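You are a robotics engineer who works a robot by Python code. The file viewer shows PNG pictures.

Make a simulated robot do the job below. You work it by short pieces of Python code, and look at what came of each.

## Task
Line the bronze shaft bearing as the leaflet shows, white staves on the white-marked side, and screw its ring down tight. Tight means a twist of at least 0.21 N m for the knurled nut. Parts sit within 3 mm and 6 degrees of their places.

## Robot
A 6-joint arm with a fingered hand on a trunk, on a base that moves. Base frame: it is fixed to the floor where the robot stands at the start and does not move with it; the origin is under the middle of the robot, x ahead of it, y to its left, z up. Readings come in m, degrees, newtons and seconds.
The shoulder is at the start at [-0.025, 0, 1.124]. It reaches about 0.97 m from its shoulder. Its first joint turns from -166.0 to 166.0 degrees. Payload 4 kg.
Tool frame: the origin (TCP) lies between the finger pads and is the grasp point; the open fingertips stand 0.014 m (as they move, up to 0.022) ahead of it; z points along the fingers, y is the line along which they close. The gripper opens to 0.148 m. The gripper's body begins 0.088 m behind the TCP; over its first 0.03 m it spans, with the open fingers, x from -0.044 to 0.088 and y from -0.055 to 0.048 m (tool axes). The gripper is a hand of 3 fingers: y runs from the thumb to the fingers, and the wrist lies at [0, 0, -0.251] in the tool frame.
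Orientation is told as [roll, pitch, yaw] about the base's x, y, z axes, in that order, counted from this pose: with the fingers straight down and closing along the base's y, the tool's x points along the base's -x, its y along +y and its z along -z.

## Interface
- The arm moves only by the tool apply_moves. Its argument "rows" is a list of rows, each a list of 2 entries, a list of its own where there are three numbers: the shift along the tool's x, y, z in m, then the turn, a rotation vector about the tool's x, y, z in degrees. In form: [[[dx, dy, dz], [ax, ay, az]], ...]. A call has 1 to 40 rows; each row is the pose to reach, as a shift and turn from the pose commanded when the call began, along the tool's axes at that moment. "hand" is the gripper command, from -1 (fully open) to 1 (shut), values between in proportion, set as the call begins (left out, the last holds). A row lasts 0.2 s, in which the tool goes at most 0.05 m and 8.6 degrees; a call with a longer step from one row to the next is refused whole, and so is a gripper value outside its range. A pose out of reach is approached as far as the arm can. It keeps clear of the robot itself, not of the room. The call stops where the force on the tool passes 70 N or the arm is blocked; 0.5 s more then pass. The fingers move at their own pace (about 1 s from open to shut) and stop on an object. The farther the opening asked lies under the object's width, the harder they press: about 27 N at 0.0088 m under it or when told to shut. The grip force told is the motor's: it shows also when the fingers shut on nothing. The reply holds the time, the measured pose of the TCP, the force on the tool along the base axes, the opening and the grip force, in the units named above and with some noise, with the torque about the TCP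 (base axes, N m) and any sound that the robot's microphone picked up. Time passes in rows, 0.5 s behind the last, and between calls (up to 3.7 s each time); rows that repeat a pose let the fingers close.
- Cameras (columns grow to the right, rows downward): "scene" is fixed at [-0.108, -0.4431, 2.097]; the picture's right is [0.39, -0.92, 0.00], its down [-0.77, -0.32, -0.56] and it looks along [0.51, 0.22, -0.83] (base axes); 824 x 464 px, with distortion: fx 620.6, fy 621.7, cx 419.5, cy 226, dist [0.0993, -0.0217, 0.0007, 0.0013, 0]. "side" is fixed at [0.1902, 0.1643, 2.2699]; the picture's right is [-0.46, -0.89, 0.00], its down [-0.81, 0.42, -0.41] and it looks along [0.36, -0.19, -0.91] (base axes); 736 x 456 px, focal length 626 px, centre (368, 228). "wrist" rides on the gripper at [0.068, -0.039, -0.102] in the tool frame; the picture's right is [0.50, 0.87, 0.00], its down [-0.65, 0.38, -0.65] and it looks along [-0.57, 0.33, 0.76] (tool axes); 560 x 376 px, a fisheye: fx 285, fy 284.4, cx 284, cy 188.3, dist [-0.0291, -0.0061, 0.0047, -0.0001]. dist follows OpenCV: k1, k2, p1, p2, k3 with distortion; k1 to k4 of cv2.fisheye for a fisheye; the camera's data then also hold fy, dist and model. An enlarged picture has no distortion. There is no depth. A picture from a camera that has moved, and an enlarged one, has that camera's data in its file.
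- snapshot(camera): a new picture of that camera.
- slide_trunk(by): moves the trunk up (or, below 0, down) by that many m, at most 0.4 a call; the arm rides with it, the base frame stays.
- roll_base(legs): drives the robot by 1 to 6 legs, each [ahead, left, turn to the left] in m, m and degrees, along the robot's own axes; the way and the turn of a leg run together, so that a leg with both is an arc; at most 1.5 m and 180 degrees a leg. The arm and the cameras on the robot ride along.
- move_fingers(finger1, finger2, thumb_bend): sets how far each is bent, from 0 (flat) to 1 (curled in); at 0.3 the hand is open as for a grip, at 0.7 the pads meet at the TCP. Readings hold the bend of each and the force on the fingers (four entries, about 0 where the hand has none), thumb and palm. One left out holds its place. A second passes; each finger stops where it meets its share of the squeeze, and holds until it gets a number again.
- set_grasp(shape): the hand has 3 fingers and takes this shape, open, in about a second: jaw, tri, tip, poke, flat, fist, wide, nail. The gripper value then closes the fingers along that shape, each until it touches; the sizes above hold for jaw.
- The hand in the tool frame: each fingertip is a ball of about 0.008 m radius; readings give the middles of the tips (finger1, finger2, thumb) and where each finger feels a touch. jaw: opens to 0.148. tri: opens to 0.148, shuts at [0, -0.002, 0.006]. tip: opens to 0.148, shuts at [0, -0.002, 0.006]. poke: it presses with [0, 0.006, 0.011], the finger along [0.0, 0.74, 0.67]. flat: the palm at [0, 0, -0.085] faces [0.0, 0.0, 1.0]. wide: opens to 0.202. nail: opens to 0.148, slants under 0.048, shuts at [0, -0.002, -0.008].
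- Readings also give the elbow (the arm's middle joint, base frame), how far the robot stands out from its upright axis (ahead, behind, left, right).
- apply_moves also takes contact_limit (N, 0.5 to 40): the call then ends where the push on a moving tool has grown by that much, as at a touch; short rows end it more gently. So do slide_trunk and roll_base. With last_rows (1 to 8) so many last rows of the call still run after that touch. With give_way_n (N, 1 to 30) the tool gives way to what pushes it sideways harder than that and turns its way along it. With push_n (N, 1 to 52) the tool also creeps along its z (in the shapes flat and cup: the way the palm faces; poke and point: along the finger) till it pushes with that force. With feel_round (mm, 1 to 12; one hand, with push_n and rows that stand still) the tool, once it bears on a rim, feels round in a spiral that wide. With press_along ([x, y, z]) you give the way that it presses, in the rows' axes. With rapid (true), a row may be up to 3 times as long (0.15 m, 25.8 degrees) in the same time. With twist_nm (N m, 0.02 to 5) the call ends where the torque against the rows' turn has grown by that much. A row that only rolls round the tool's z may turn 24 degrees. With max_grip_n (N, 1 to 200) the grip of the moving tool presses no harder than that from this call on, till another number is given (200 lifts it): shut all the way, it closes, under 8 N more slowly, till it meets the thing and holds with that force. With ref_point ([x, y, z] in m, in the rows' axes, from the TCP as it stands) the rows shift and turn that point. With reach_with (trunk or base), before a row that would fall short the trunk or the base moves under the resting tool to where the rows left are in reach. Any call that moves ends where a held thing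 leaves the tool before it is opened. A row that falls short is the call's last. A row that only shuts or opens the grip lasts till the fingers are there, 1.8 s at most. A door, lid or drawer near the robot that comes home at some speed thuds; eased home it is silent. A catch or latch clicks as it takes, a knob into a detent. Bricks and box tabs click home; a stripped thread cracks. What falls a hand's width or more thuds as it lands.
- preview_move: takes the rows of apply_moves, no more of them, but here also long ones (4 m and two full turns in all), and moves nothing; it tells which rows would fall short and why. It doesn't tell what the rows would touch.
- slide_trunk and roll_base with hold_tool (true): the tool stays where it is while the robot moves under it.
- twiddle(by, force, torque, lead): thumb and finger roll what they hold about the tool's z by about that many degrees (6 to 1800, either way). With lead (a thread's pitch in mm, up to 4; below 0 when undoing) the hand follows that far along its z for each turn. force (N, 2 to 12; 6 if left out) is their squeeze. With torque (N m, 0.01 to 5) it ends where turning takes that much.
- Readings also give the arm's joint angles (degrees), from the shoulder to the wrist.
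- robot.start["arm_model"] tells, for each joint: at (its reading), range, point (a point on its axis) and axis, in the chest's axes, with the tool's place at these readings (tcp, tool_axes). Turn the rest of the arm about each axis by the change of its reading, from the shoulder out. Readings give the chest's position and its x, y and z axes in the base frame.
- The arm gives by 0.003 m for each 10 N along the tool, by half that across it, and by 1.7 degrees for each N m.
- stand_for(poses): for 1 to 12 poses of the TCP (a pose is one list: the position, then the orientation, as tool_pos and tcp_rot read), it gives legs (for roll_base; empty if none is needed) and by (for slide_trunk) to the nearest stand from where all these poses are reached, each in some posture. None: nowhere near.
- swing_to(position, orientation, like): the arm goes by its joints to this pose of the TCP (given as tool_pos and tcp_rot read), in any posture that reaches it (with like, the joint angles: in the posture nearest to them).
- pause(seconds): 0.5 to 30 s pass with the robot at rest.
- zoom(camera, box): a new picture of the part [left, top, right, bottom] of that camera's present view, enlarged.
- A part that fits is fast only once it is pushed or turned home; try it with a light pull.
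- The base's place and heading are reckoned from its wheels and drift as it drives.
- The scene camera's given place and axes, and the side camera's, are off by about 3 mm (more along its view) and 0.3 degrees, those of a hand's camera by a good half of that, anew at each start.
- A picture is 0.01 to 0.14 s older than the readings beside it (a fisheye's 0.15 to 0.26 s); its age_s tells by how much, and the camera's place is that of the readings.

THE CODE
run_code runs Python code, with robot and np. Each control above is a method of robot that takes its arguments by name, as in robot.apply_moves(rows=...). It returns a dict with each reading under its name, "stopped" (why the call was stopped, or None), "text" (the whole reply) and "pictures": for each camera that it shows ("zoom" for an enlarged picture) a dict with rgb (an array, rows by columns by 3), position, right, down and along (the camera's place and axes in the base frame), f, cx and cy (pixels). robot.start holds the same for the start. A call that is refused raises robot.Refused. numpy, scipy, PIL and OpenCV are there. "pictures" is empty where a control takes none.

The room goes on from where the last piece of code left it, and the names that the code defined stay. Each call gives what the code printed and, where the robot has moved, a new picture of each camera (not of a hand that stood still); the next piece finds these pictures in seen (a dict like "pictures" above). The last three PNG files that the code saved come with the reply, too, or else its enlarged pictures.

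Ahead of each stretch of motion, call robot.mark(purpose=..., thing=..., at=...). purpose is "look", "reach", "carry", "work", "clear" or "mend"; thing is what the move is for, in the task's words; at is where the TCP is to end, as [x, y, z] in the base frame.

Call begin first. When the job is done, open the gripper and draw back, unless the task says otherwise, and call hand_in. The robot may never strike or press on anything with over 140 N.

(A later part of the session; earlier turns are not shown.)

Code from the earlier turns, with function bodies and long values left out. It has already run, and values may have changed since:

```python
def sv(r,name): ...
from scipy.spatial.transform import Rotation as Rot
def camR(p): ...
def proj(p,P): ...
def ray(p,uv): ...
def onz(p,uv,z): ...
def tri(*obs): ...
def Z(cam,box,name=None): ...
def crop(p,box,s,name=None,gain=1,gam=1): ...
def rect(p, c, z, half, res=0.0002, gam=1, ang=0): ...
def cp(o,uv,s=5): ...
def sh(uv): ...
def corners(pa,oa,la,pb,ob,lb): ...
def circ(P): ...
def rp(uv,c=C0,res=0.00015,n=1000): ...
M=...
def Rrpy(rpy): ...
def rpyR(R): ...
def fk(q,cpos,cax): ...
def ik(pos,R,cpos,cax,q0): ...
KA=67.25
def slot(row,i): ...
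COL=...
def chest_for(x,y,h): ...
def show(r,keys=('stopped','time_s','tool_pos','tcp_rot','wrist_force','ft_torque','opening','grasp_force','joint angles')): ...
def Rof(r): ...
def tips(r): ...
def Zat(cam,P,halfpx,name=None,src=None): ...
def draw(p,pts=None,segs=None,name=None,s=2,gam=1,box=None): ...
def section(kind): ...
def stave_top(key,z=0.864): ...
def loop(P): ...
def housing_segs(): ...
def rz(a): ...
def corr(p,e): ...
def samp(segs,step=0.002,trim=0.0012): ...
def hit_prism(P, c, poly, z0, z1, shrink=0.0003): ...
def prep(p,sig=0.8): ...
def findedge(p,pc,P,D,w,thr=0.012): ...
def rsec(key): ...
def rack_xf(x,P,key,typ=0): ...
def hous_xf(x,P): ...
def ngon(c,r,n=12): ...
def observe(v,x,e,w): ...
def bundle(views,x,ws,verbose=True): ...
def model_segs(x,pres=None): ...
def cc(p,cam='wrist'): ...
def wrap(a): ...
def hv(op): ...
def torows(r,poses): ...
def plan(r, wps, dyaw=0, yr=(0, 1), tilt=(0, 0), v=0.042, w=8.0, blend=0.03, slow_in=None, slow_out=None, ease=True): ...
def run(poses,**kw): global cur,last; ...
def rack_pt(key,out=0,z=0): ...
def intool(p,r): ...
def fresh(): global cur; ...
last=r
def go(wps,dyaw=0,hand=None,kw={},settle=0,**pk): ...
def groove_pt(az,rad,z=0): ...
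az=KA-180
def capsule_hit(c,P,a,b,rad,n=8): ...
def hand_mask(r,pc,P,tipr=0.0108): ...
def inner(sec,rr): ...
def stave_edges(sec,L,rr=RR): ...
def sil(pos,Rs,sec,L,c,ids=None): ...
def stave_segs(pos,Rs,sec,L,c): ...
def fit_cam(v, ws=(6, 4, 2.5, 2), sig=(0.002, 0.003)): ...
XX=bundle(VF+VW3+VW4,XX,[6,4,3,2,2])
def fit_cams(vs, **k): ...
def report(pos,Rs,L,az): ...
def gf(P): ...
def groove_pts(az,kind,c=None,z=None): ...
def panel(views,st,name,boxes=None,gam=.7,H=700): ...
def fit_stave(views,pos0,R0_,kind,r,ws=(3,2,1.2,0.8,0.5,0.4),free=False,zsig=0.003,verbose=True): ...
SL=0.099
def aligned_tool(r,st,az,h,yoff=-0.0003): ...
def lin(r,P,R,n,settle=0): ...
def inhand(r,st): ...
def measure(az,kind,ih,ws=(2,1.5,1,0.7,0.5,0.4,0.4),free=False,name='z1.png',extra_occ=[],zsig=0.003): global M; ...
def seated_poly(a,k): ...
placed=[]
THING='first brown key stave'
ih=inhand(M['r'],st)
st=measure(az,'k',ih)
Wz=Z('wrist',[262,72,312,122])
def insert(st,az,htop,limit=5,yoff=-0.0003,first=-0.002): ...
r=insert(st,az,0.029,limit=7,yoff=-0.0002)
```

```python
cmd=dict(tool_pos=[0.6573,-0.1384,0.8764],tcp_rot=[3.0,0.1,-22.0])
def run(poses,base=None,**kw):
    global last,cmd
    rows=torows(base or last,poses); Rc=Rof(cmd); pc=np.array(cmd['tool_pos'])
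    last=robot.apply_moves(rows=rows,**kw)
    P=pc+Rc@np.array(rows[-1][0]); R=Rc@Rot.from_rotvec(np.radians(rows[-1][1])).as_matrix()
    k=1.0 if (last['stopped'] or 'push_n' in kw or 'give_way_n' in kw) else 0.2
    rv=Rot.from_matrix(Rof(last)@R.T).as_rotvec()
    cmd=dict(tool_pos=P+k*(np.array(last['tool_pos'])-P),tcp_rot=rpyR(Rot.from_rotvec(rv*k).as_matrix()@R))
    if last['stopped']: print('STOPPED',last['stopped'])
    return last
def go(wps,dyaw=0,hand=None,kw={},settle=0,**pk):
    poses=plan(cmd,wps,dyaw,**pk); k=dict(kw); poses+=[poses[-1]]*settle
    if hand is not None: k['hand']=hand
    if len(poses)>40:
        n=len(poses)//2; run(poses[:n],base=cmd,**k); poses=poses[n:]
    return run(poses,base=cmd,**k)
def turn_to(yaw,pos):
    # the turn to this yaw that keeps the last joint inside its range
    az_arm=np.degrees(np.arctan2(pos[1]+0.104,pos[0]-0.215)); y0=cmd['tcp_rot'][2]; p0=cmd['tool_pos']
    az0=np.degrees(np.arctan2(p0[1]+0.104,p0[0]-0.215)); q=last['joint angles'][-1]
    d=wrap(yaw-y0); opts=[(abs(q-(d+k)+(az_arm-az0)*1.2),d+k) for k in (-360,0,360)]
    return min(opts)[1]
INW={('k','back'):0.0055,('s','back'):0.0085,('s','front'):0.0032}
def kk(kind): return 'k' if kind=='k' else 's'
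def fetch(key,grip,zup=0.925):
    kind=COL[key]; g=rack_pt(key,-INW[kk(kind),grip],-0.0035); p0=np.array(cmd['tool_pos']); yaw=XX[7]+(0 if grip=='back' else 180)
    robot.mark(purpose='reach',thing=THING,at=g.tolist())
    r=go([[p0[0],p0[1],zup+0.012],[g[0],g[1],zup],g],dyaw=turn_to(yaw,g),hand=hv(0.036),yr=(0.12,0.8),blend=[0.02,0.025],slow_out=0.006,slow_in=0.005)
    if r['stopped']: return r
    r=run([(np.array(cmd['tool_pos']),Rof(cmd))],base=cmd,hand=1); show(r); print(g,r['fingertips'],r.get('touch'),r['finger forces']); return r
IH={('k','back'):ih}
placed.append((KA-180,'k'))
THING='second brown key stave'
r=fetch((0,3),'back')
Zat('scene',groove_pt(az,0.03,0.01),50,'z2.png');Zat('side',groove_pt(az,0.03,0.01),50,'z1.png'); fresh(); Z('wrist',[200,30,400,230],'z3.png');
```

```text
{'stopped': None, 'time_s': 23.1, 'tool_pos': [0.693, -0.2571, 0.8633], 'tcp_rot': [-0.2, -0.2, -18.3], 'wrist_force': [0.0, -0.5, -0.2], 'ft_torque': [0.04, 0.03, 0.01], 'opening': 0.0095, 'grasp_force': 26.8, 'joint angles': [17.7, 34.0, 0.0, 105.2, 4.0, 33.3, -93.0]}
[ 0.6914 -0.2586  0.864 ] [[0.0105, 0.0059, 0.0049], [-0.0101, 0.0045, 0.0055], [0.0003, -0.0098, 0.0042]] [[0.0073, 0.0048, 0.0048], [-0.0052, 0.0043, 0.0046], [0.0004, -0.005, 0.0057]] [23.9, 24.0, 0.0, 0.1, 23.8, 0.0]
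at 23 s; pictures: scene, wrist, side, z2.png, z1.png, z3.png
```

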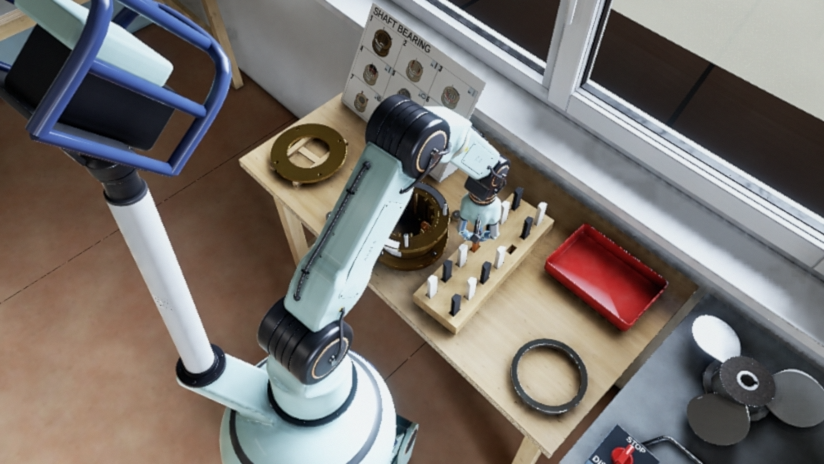

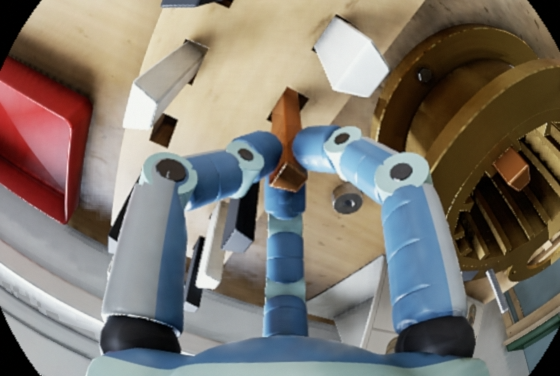

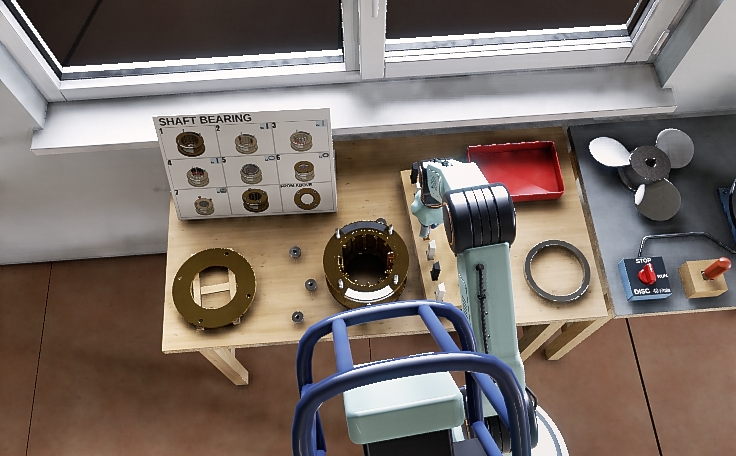

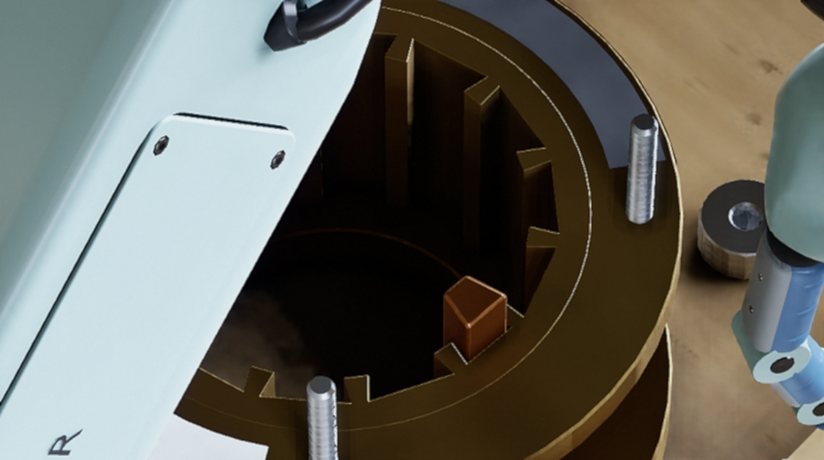

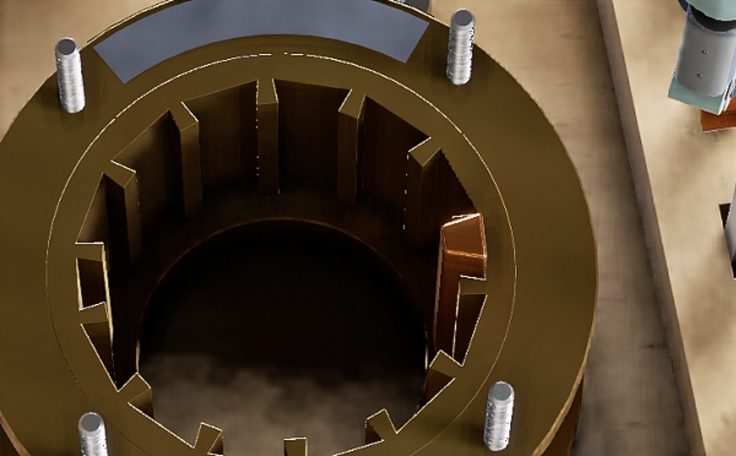

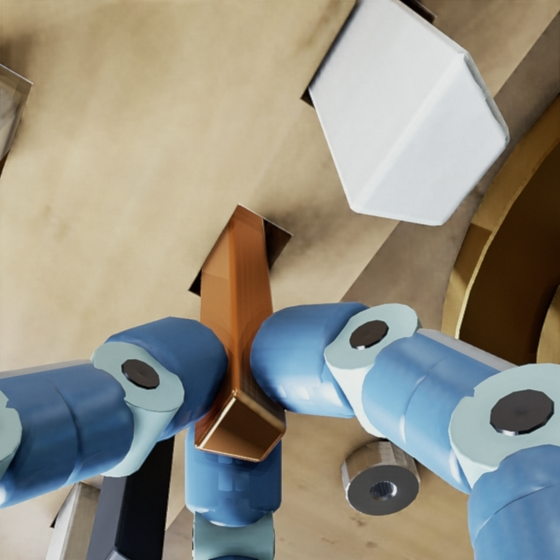

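```python
a=Zat('scene',groove_pt(az,0.03,0.01),50); b=Zat('side',groove_pt(az,0.03,0.01),50)
X,e=tri((cc(a,'scene'),(467,322)),(cc(b,'side'),(484,254))); print('seated top above flange',X[2]-XX[2],e)
def carry(az,kind,grip,h=0.024):
    ih=IH[kk(kind),grip]; Rg=rz(az-KA+XX[3]-90); R=Rg@ih[1].T; t=groove_pt(az,0.0659,h+SL)-R@ih[0]
    yaw=rpyR(R)[2]; tl=np.degrees(Rot.from_matrix(R@Rrpy([0,0,yaw]).T).as_rotvec())[:2]; p0=np.array(cmd['tool_pos'])
    robot.mark(purpose='carry',thing=THING,at=t.tolist())
    L1=1.016-p0[2]; L2=np.linalg.norm(t[:2]-p0[:2]); L3=abs(1.016-t[2]); f0=0.05/(L1+L2+L3)
    r=go([[p0[0],p0[1],1.016],[t[0],t[1],1.016],t],dyaw=turn_to(yaw,t),yr=(f0+0.04,0.96),tilt=tl,blend=[0.035,0.02],slow_out=0.008,slow_in=0.008); show(r); return r
def measure_hand(kind,ih,free=False,name='z1.png',ws=(5,3.5,2.5,1.5,1,0.7,0.5,0.4)):
    r=last; R=Rof(r); Wa=Z('wrist',[225,30,355,160]); Wt=Z('wrist',[235,120,335,220]); views=[(Wa,cc(Wa)),(Wt,cc(Wt))]
    st=fit_stave(views,R@ih[0]+r['tool_pos'],R@ih[1],kind,r,ws=ws,free=free); panel(views,st,name); n=inhand(r,st)
    print('in hand',(n[0]*1000).round(1),'bottom',((n[0]-n[1][:,2]*st[3])*1000).round(1),'rot change',np.degrees(Rot.from_matrix(n[1]@ih[1].T).as_rotvec()).round(1),st[2],st[3]); return n
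IH['k','back']=(np.array([0.0003,-0.0040,-0.0065]),ih[1])
az=KA
r=carry(az,'k','back'); ih=measure_hand('k',IH['k','back'])
```

```text
seated top above flange 0.01917614999002526 [0.04 0.04]
{'stopped': None, 'time_s': 29.3, 'tool_pos': [0.7041, -0.0251, 0.977], 'tcp_rot': [3.1, 0.0, 158.7], 'wrist_force': [0.5, -0.4, -1.6], 'ft_torque': [0.0, -0.02, 0.01], 'opening': 0.0095, 'grasp_force': 26.9, 'joint angles': [-11.3, 21.9, 0.0, 102.7, -5.4, 49.6, 125.7]}
stave fit [(67, 0.05), (33, 0.09)] []
in hand [ 0.8 -4.7 -7.5] bottom [  2.  -10.1  91.3] rot change [ 0.   0.7 -2.2] [0.0082 0.005  0.0134] 0.09899999480642596
at 29 s; pictures: scene, wrist, side, z1.png
```

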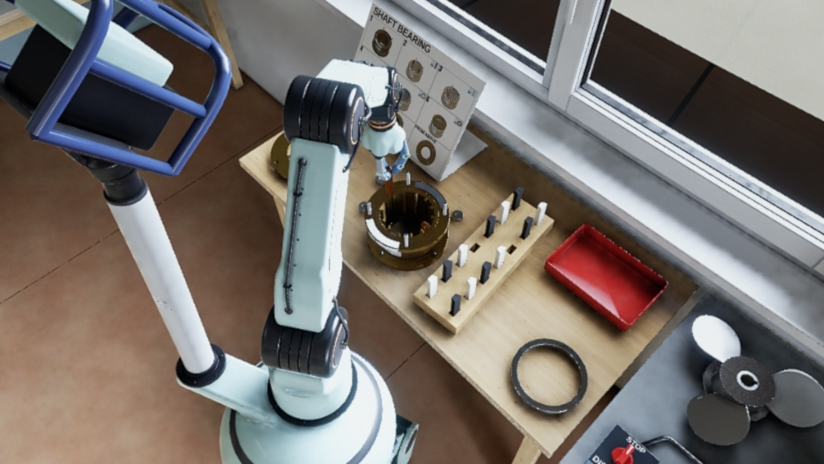

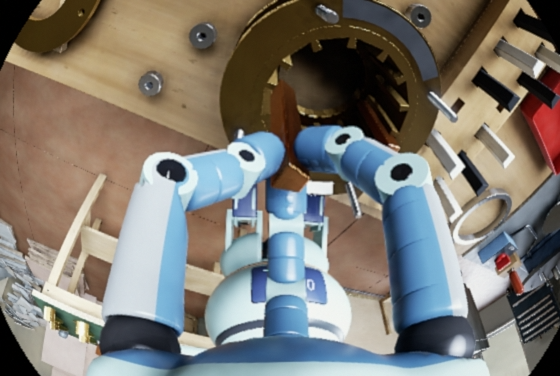

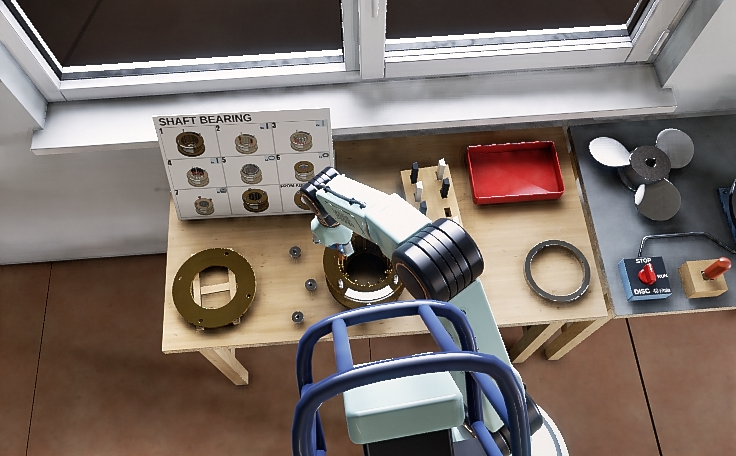

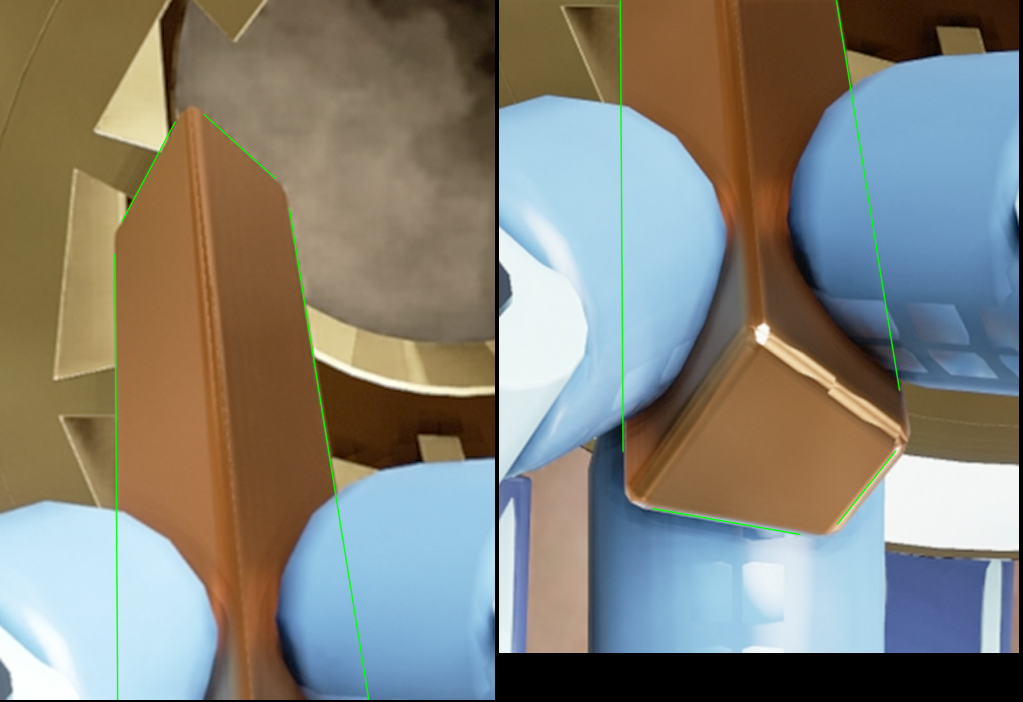

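```python
def lower(az,ih,h=0.004,n=4,settle=2):
    Rg=rz(az-KA+XX[3]-90); R=Rg@ih[1].T; P=groove_pt(az,0.0659,h+SL)-R@ih[0]
    robot.mark(purpose='carry',thing=THING,at=P.tolist())
    r=run(lin(cmd,P,R,n,settle=settle),base=cmd); show(r); return r
r=lower(az,ih); st=measure(az,'k',ih)
draw(corr(M['Wh'],M['ew']),segs=model_segs(XX),name='z2.png',gam=.7);
```

```text
{'stopped': None, 'time_s': 30.6, 'tool_pos': [0.7014, -0.0235, 0.9564], 'tcp_rot': [3.2, -0.7, 156.7], 'wrist_force': [0.3, -0.9, -1.8], 'ft_torque': [0.04, 0.02, 0.0], 'opening': 0.0095, 'grasp_force': 27.0, 'joint angles': [-11.1, 24.0, 0.0, 103.1, -4.9, 47.7, 127.3]}
cam wrist 133 0.11 [-1.49  0.72 -0.86] [-0.022  0.02  -0.059]
cam scene 184 0.18 [ 0.16 -0.08  0.62] [ 0.003 -0.01  -0.   ]
cam side 68 0.1 [-0.01 -0.02 -0.06] [ 0.001 -0.006 -0.013]
stave fit [(66, 0.05), (32, 0.08), (87, 0.36), (47, 0.36)] [-0.03 -0.01 -0.05  0.02]
top in groove frame [ -2.09   0.07 102.38] bottom [-2.32 -1.12  3.38] rot [-0.69  0.13 -0.5 ]
at 31 s; pictures: scene, wrist, side, z1.png, z2.png
```

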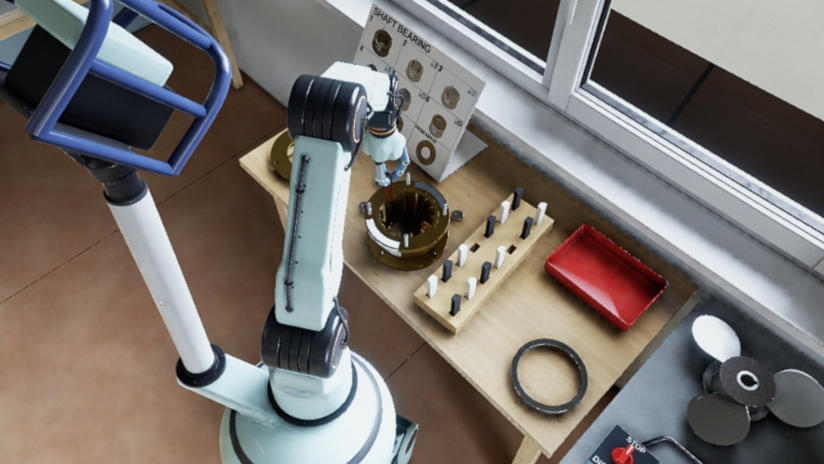

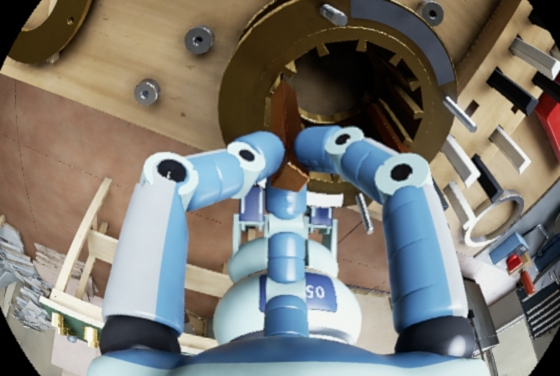

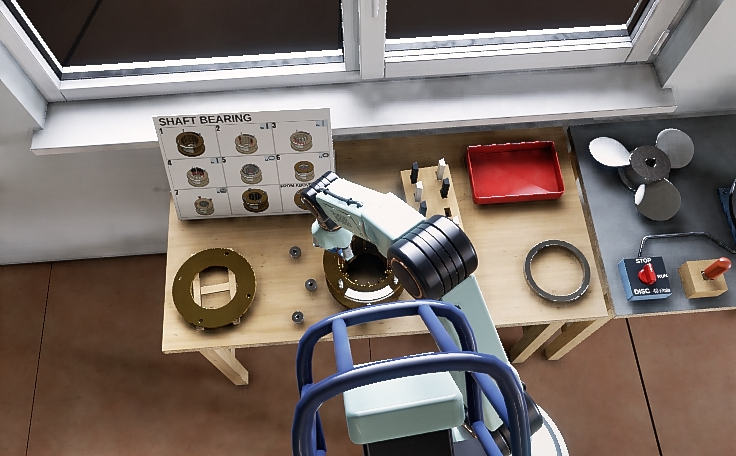

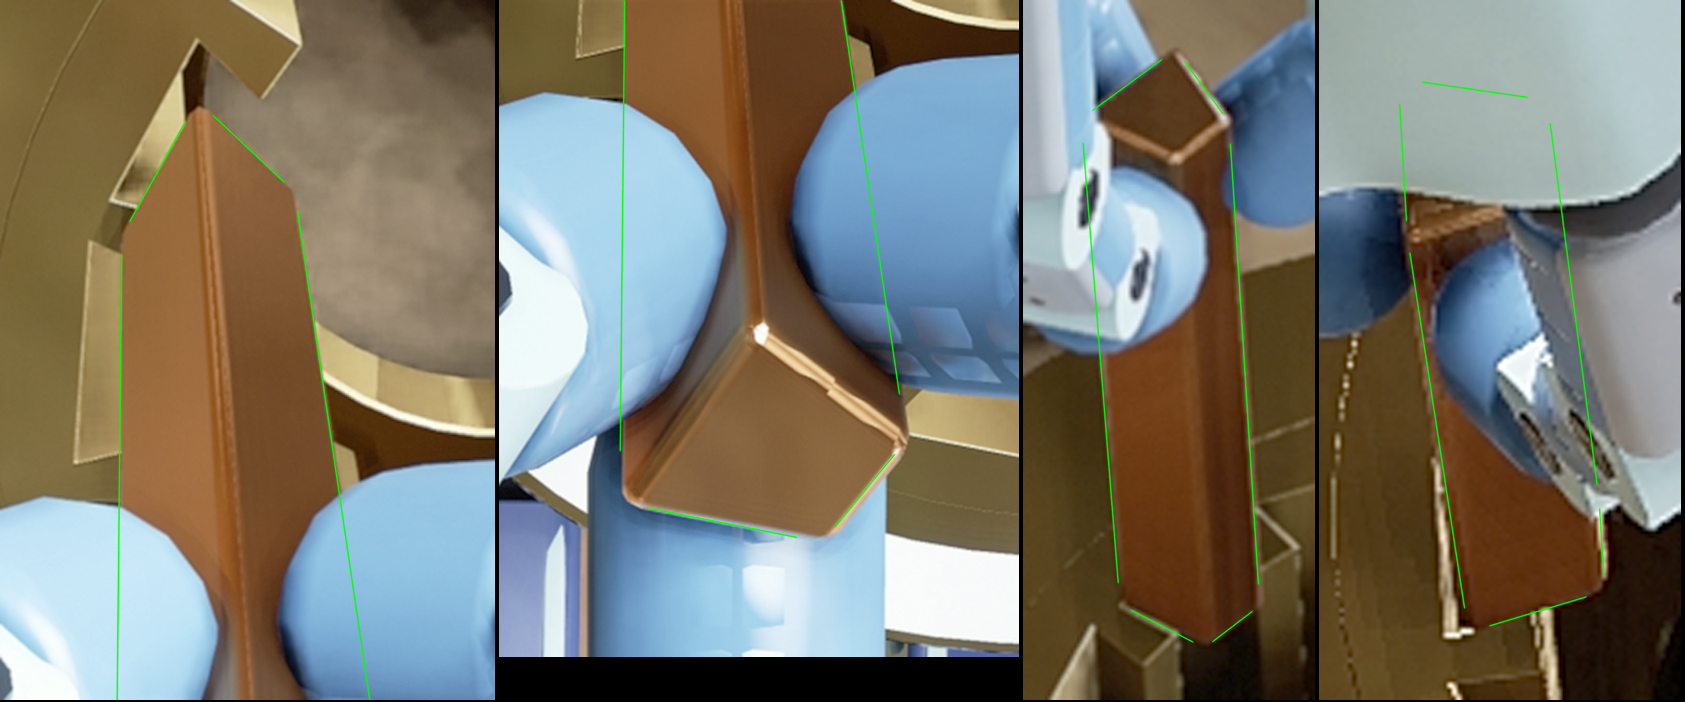

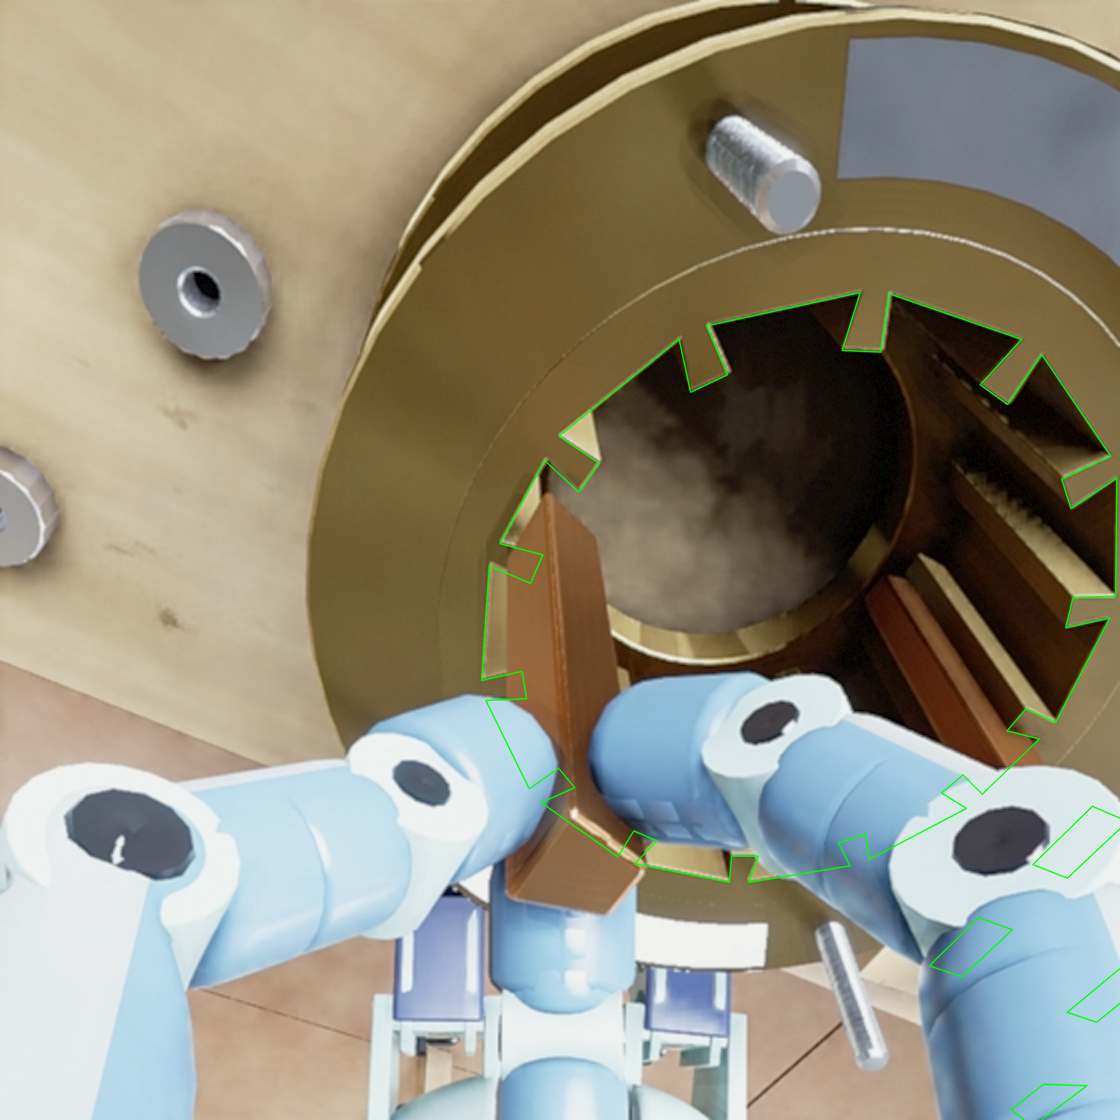

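```python
LOG=[]
def logm():
    LOG.append(dict(p={k:M['Wh'][k] for k in ('position','right','down','along')},true=corr({k:M['Wh'][k] for k in ('position','right','down','along')},M['ew']),cmd=dict(cmd),r=M['r']))
logm()
def nudge(st,az,h=0.002,settle=2):
    P,R=aligned_tool(last,st,az,h,0.0); robot.mark(purpose='carry',thing=THING,at=P.tolist())
    r=run([(P,R)]*(1+settle)); show(r); return r
ih=inhand(M['r'],st); print(ih[0],ih[0]-ih[1][:,2]*SL)
r=nudge(st,az); st=measure(az,'k',ih,ws=(1.5,1,0.7,0.5,0.4,0.4)); logm()
```

```text
[ 0.0012 -0.005  -0.0065] [ 0.0022 -0.0093  0.0924]
{'stopped': None, 'time_s': 31.4, 'tool_pos': [0.7048, -0.0247, 0.9554], 'tcp_rot': [2.7, -0.4, 156.6], 'wrist_force': [-0.6, -0.1, -2.1], 'ft_torque': [-0.02, -0.02, 0.01], 'opening': 0.0095, 'grasp_force': 26.8, 'joint angles': [-10.9, 24.2, 0.0, 103.1, -4.7, 47.1, 127.0]}
cam wrist 140 0.09 [-0.84  1.49 -1.07] [-0.058  0.03  -0.025]
cam scene 187 0.17 [ 0.17 -0.08  0.61] [ 0.003 -0.01  -0.   ]
cam side 75 0.1 [-0.01 -0.02 -0.12] [ 0.001 -0.006 -0.007]
stave fit [(66, 0.04), (32, 0.03), (71, 0.17), (32, 0.1)] [-0.14  0.02 -0.1  -0.01]
top in groove frame [  0.21  -1.21 101.48] bottom [ 0.52 -1.41  2.48] rot [-0.11 -0.18 -0.56]
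at 31 s; pictures: scene, wrist, side, z1.png
```

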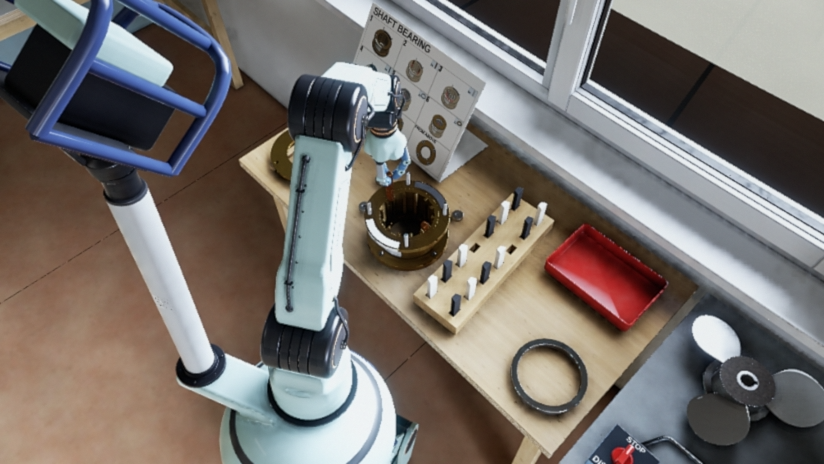

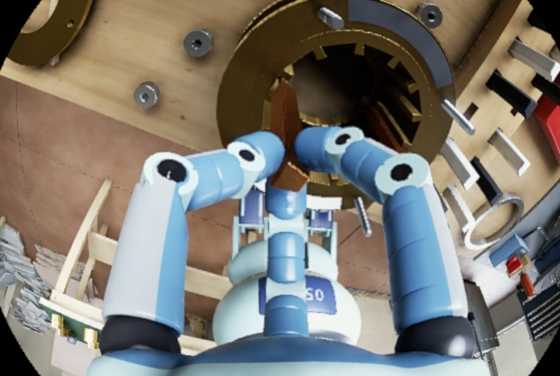

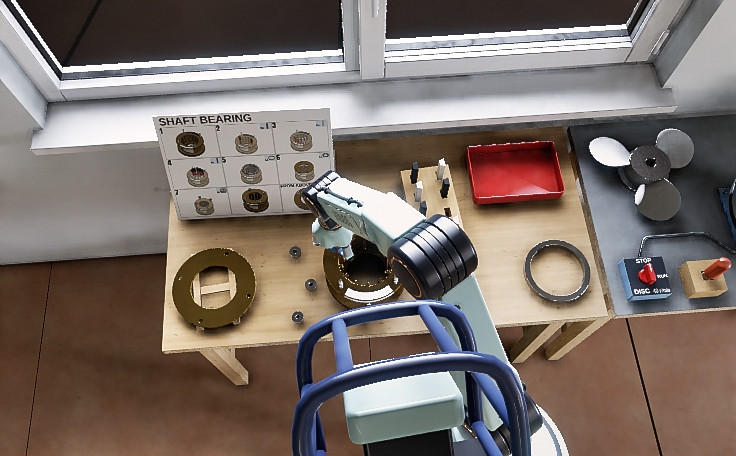

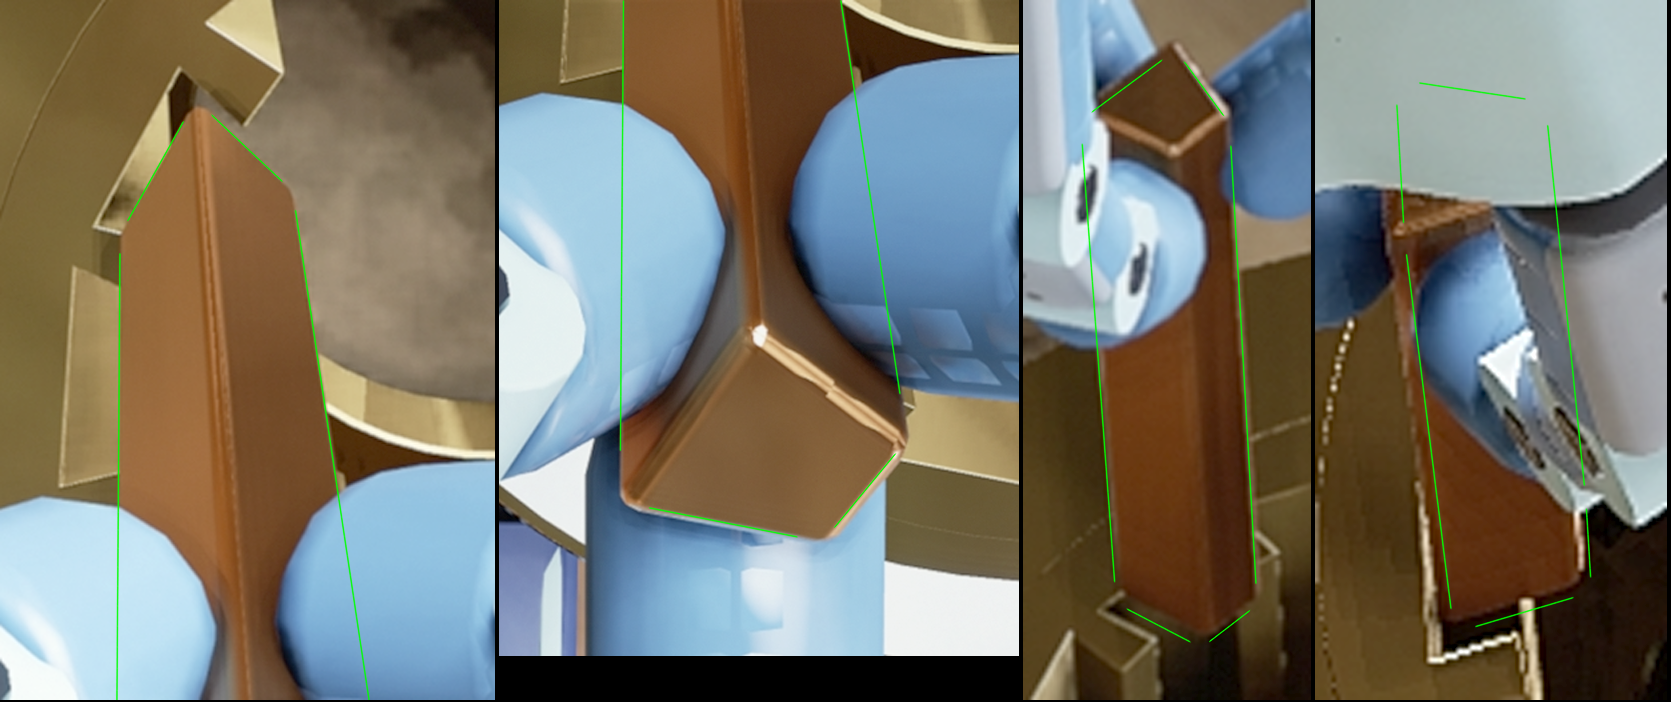

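```python
for i in range(2):
    last=robot.pause(seconds=0.5); show(last); st=measure(az,'k',ih,ws=(1.5,1,0.7,0.5,0.4,0.4),name='z%d.png'%(i+1)); logm()
    print('true cam',LOG[-1]['true']['position'])
print(cmd, LOG[-3]['true']['position'])
```

```text
{'stopped': None, 'time_s': 31.9, 'tool_pos': [0.7047, -0.0247, 0.9554], 'tcp_rot': [2.7, -0.4, 156.6], 'wrist_force': [0.1, 0.8, -1.3], 'ft_torque': [-0.03, 0.0, -0.02], 'opening': 0.0096, 'grasp_force': 27.2, 'joint angles': [-10.9, 24.2, 0.0, 103.1, -4.7, 47.1, 127.0]}
cam wrist 141 0.09 [-1.09  0.51 -1.5 ] [-0.025  0.029 -0.03 ]
cam scene 187 0.17 [ 0.17 -0.07  0.58] [ 0.003 -0.01  -0.003]
cam side 74 0.09 [-0.01 -0.02 -0.12] [ 0.002 -0.007 -0.012]
stave fit [(63, 0.04), (31, 0.02), (87, 0.27), (47, 0.2)] [-0.07 -0.03 -0.08  0.05]
top in groove frame [  1.37  -0.19 101.61] bottom [ 1.4  -0.59  2.61] rot [-0.23 -0.01 -0.16]
true cam [ 0.7857 -0.0106  1.0559]
{'stopped': None, 'time_s': 32.4, 'tool_pos': [0.7046, -0.0247, 0.9554], 'tcp_rot': [2.7, -0.4, 156.6], 'wrist_force': [-0.2, -0.6, -2.4], 'ft_torque': [0.02, -0.02, 0.01], 'opening': 0.0096, 'grasp_force': 27.1, 'joint angles': [-10.9, 24.2, 0.0, 103.1, -4.7, 47.1, 127.0]}
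cam wrist 141 0.1 [-1.13  0.54 -1.52] [-0.024  0.027 -0.03 ]
cam scene 187 0.17 [ 0.17 -0.07  0.59] [ 0.003 -0.01  -0.001]
cam side 74 0.09 [-0.01 -0.02 -0.12] [ 0.002 -0.007 -0.012]
stave fit [(63, 0.05), (32, 0.11), (86, 0.24), (47, 0.19)] [ 0.   -0.04 -0.09  0.1 ]
top in groove frame [  1.14  -0.17 101.73] bottom [ 1.4  -0.46  2.73] rot [-0.17 -0.15  0.3 ]
true cam [ 0.7857 -0.0105  1.056 ]
{'tool_pos': array([ 0.7052, -0.0249,  0.9547]), 'tcp_rot': array([  2.5104,  -0.536 , 156.8562])} [ 0.7848 -0.0109  1.0563]
at 32 s; pictures: scene, wrist, side, z1.png, z2.png
```

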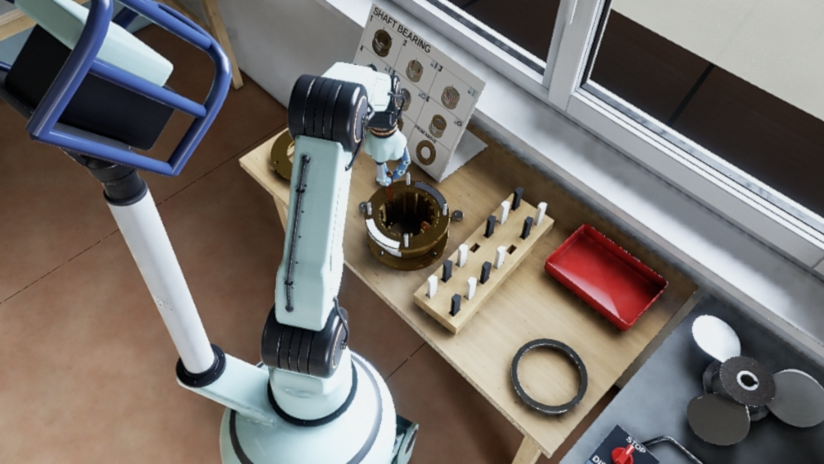

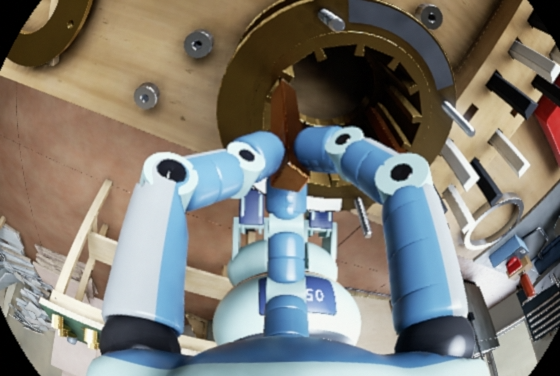

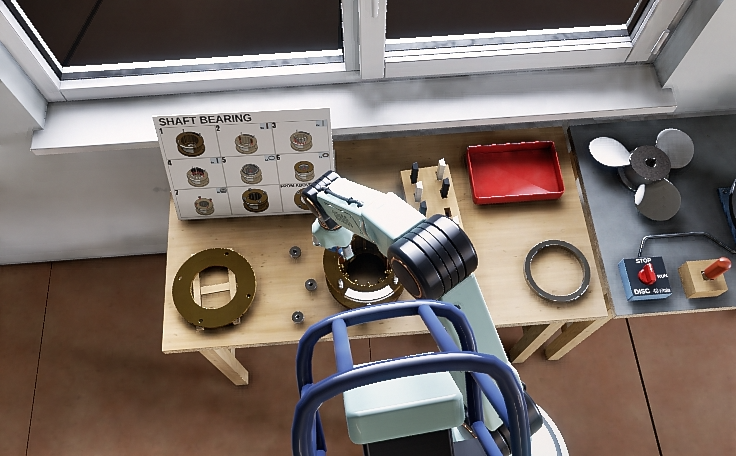

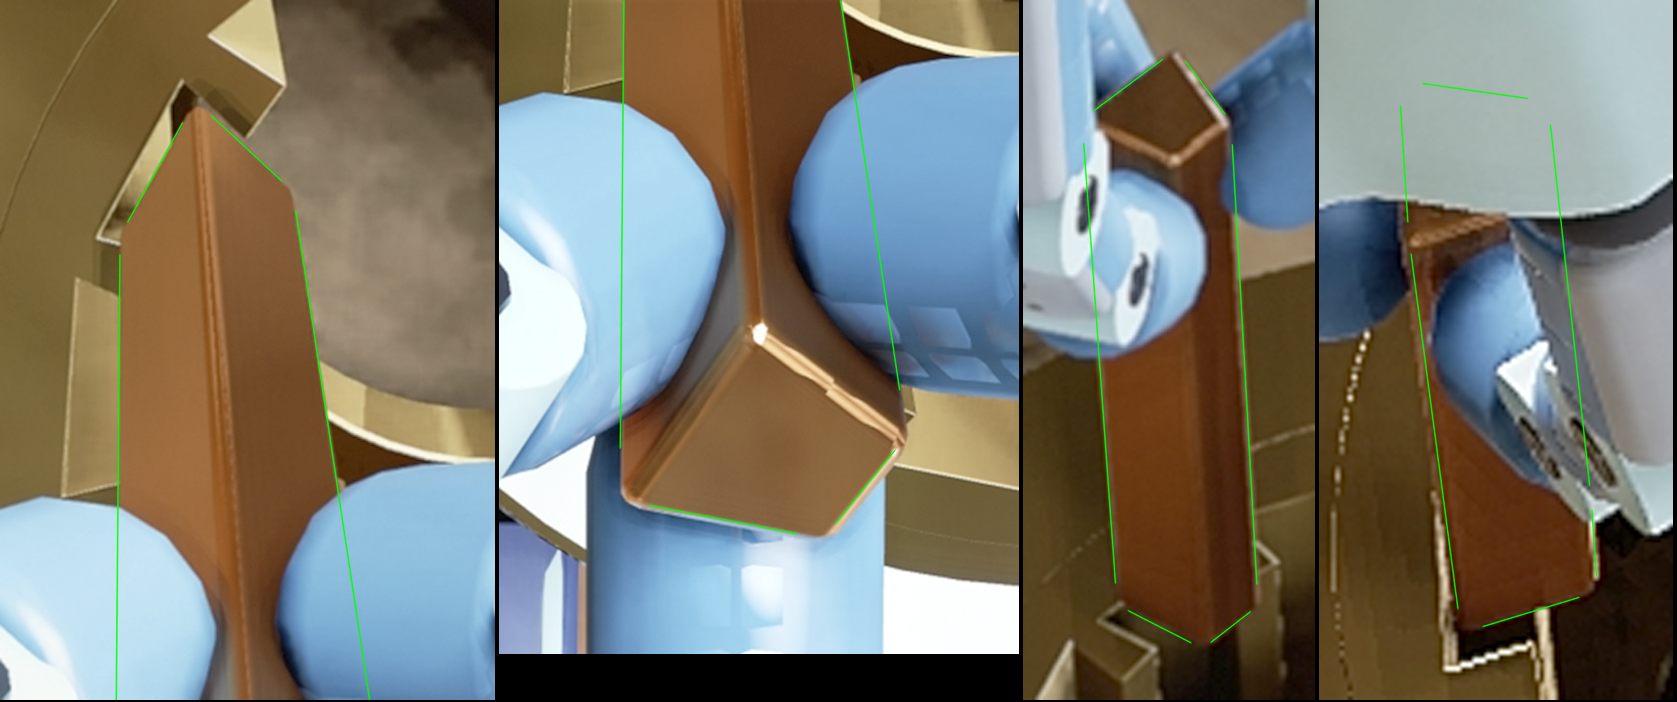

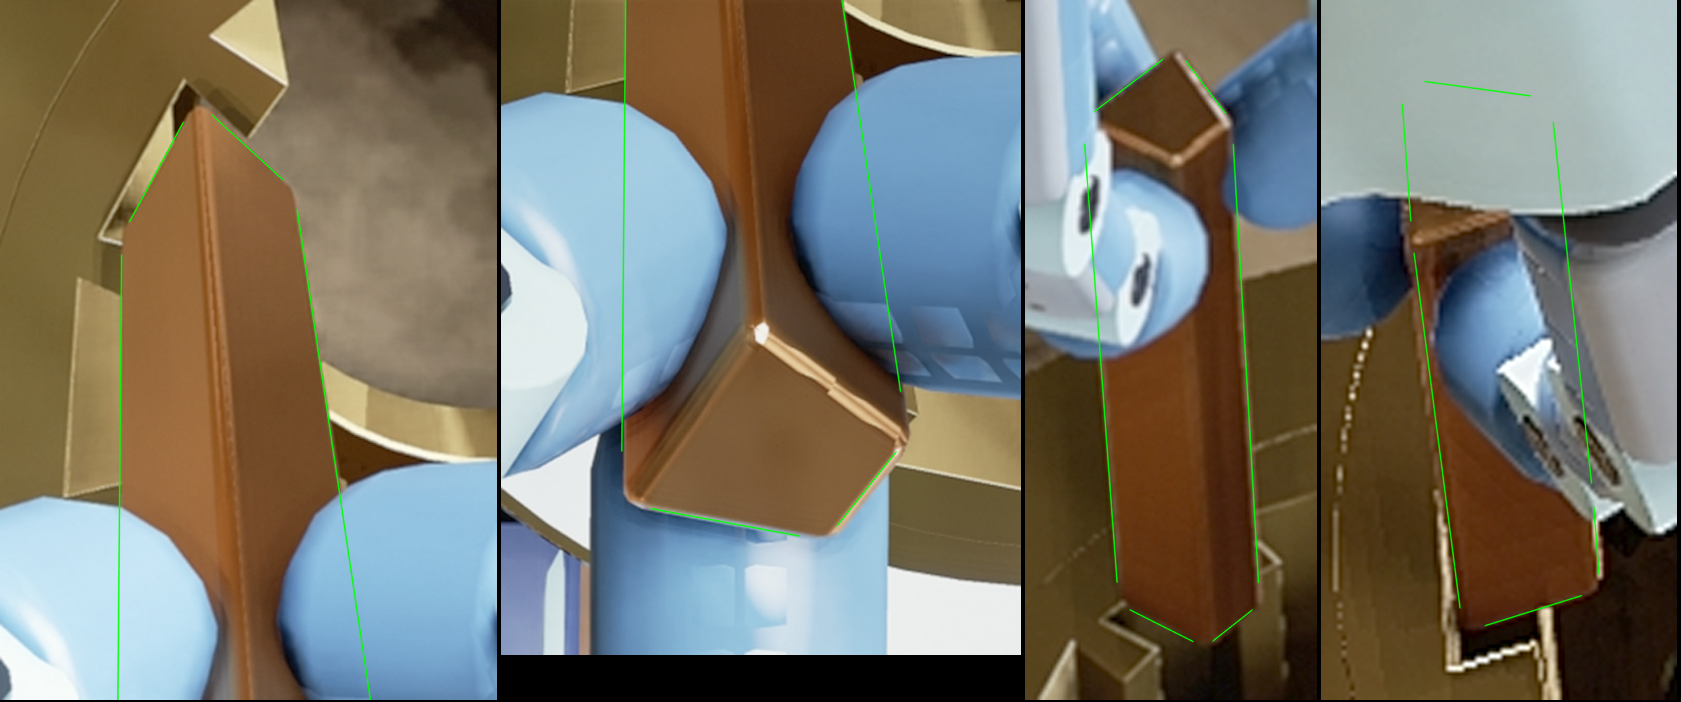

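```python
def blend(rho):
    P=np.array(cmd['tool_pos'])*(1-rho)+np.array(last['tool_pos'])*rho; rv=Rot.from_matrix(Rof(last)@Rof(cmd).T).as_rotvec()
    return dict(tool_pos=P,tcp_rot=rpyR(Rot.from_rotvec(rv*rho).as_matrix()@Rof(cmd)))
ERR=[]
def run(poses,base=None,**kw):
    global last,cmd
    rows=torows(base or last,poses); Rc=Rof(cmd); pc=np.array(cmd['tool_pos'])
    last=robot.apply_moves(rows=rows,**kw)
    Ps=[pc]+[pc+Rc@np.array(x[0]) for x in rows]; Rs_=[Rc]+[Rc@Rot.from_rotvec(np.radians(x[1])).as_matrix() for x in rows]
    P,R=Ps[-1],Rs_[-1]; k=0.15; m=np.array(last['tool_pos'])
    if 'push_n' in kw or 'give_way_n' in kw: k=1.0
    elif last['stopped']:
        print('STOPPED',last['stopped']); best=1e9; k=0.15
        for i in range(len(rows)):
            d=Ps[i+1]-Ps[i]; t=np.clip((m-Ps[i])@d/(d@d+1e-12),0,1); q=Ps[i]+t*d
            if np.linalg.norm(q-m)<=best: best=np.linalg.norm(q-m); P,R=q,Rs_[i+1]
        if best>0.004 or 'contact_limit' not in kw: k=1.0
    rv=Rot.from_matrix(Rof(last)@R.T).as_rotvec(); ERR.append(np.r_[(m-P)*1000,np.degrees(rv)]); print('off cmd',ERR[-1].round(2))
    cmd=dict(tool_pos=P+k*(m-P),tcp_rot=rpyR(Rot.from_rotvec(rv*k).as_matrix()@R))
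    return last
def insert(st,az,htop,limit=6,yoff=0.0,rho=0.5):
    r=last; h0=st[0][2]-st[3]-XX[2]
    P1,R1=aligned_tool(r,st,az,max(h0-0.001,0.0018) if h0>0.0018 else h0,yoff); P2,_=aligned_tool(r,st,az,htop-st[3],yoff)
    robot.mark(purpose='carry',thing=THING,at=P2.tolist())
    poses=[(P1,R1)]; d=P1[2]-P2[2]; zs=[0.0015,0.0035,0.0065]+list(np.linspace(0.0065,d,int((d-0.0065)/0.005)+2)[1:])
    poses+=[(P1-[0,0,z],R1) for z in zs]
    r=run(poses,base=blend(rho),contact_limit=limit); show(r); print('aim',P2); return r
r=insert(st,az,0.0255)
fresh(); Z('wrist',[200,30,400,230],'z1.png');
```

```text
off cmd [ 0.36 -1.69  1.67 -0.03  0.1   0.27]
{'stopped': None, 'time_s': 36.4, 'tool_pos': [0.7042, -0.0257, 0.8805], 'tcp_rot': [2.5, -0.7, 156.7], 'wrist_force': [1.0, -0.2, -1.8], 'ft_torque': [0.05, 0.01, 0.02], 'opening': 0.0095, 'grasp_force': 26.7, 'joint angles': [-10.5, 32.1, 0.0, 104.8, -4.9, 37.6, 127.3]}
aim [ 0.7036 -0.0241  0.8792]
at 36 s; pictures: scene, wrist, side, z1.png
```

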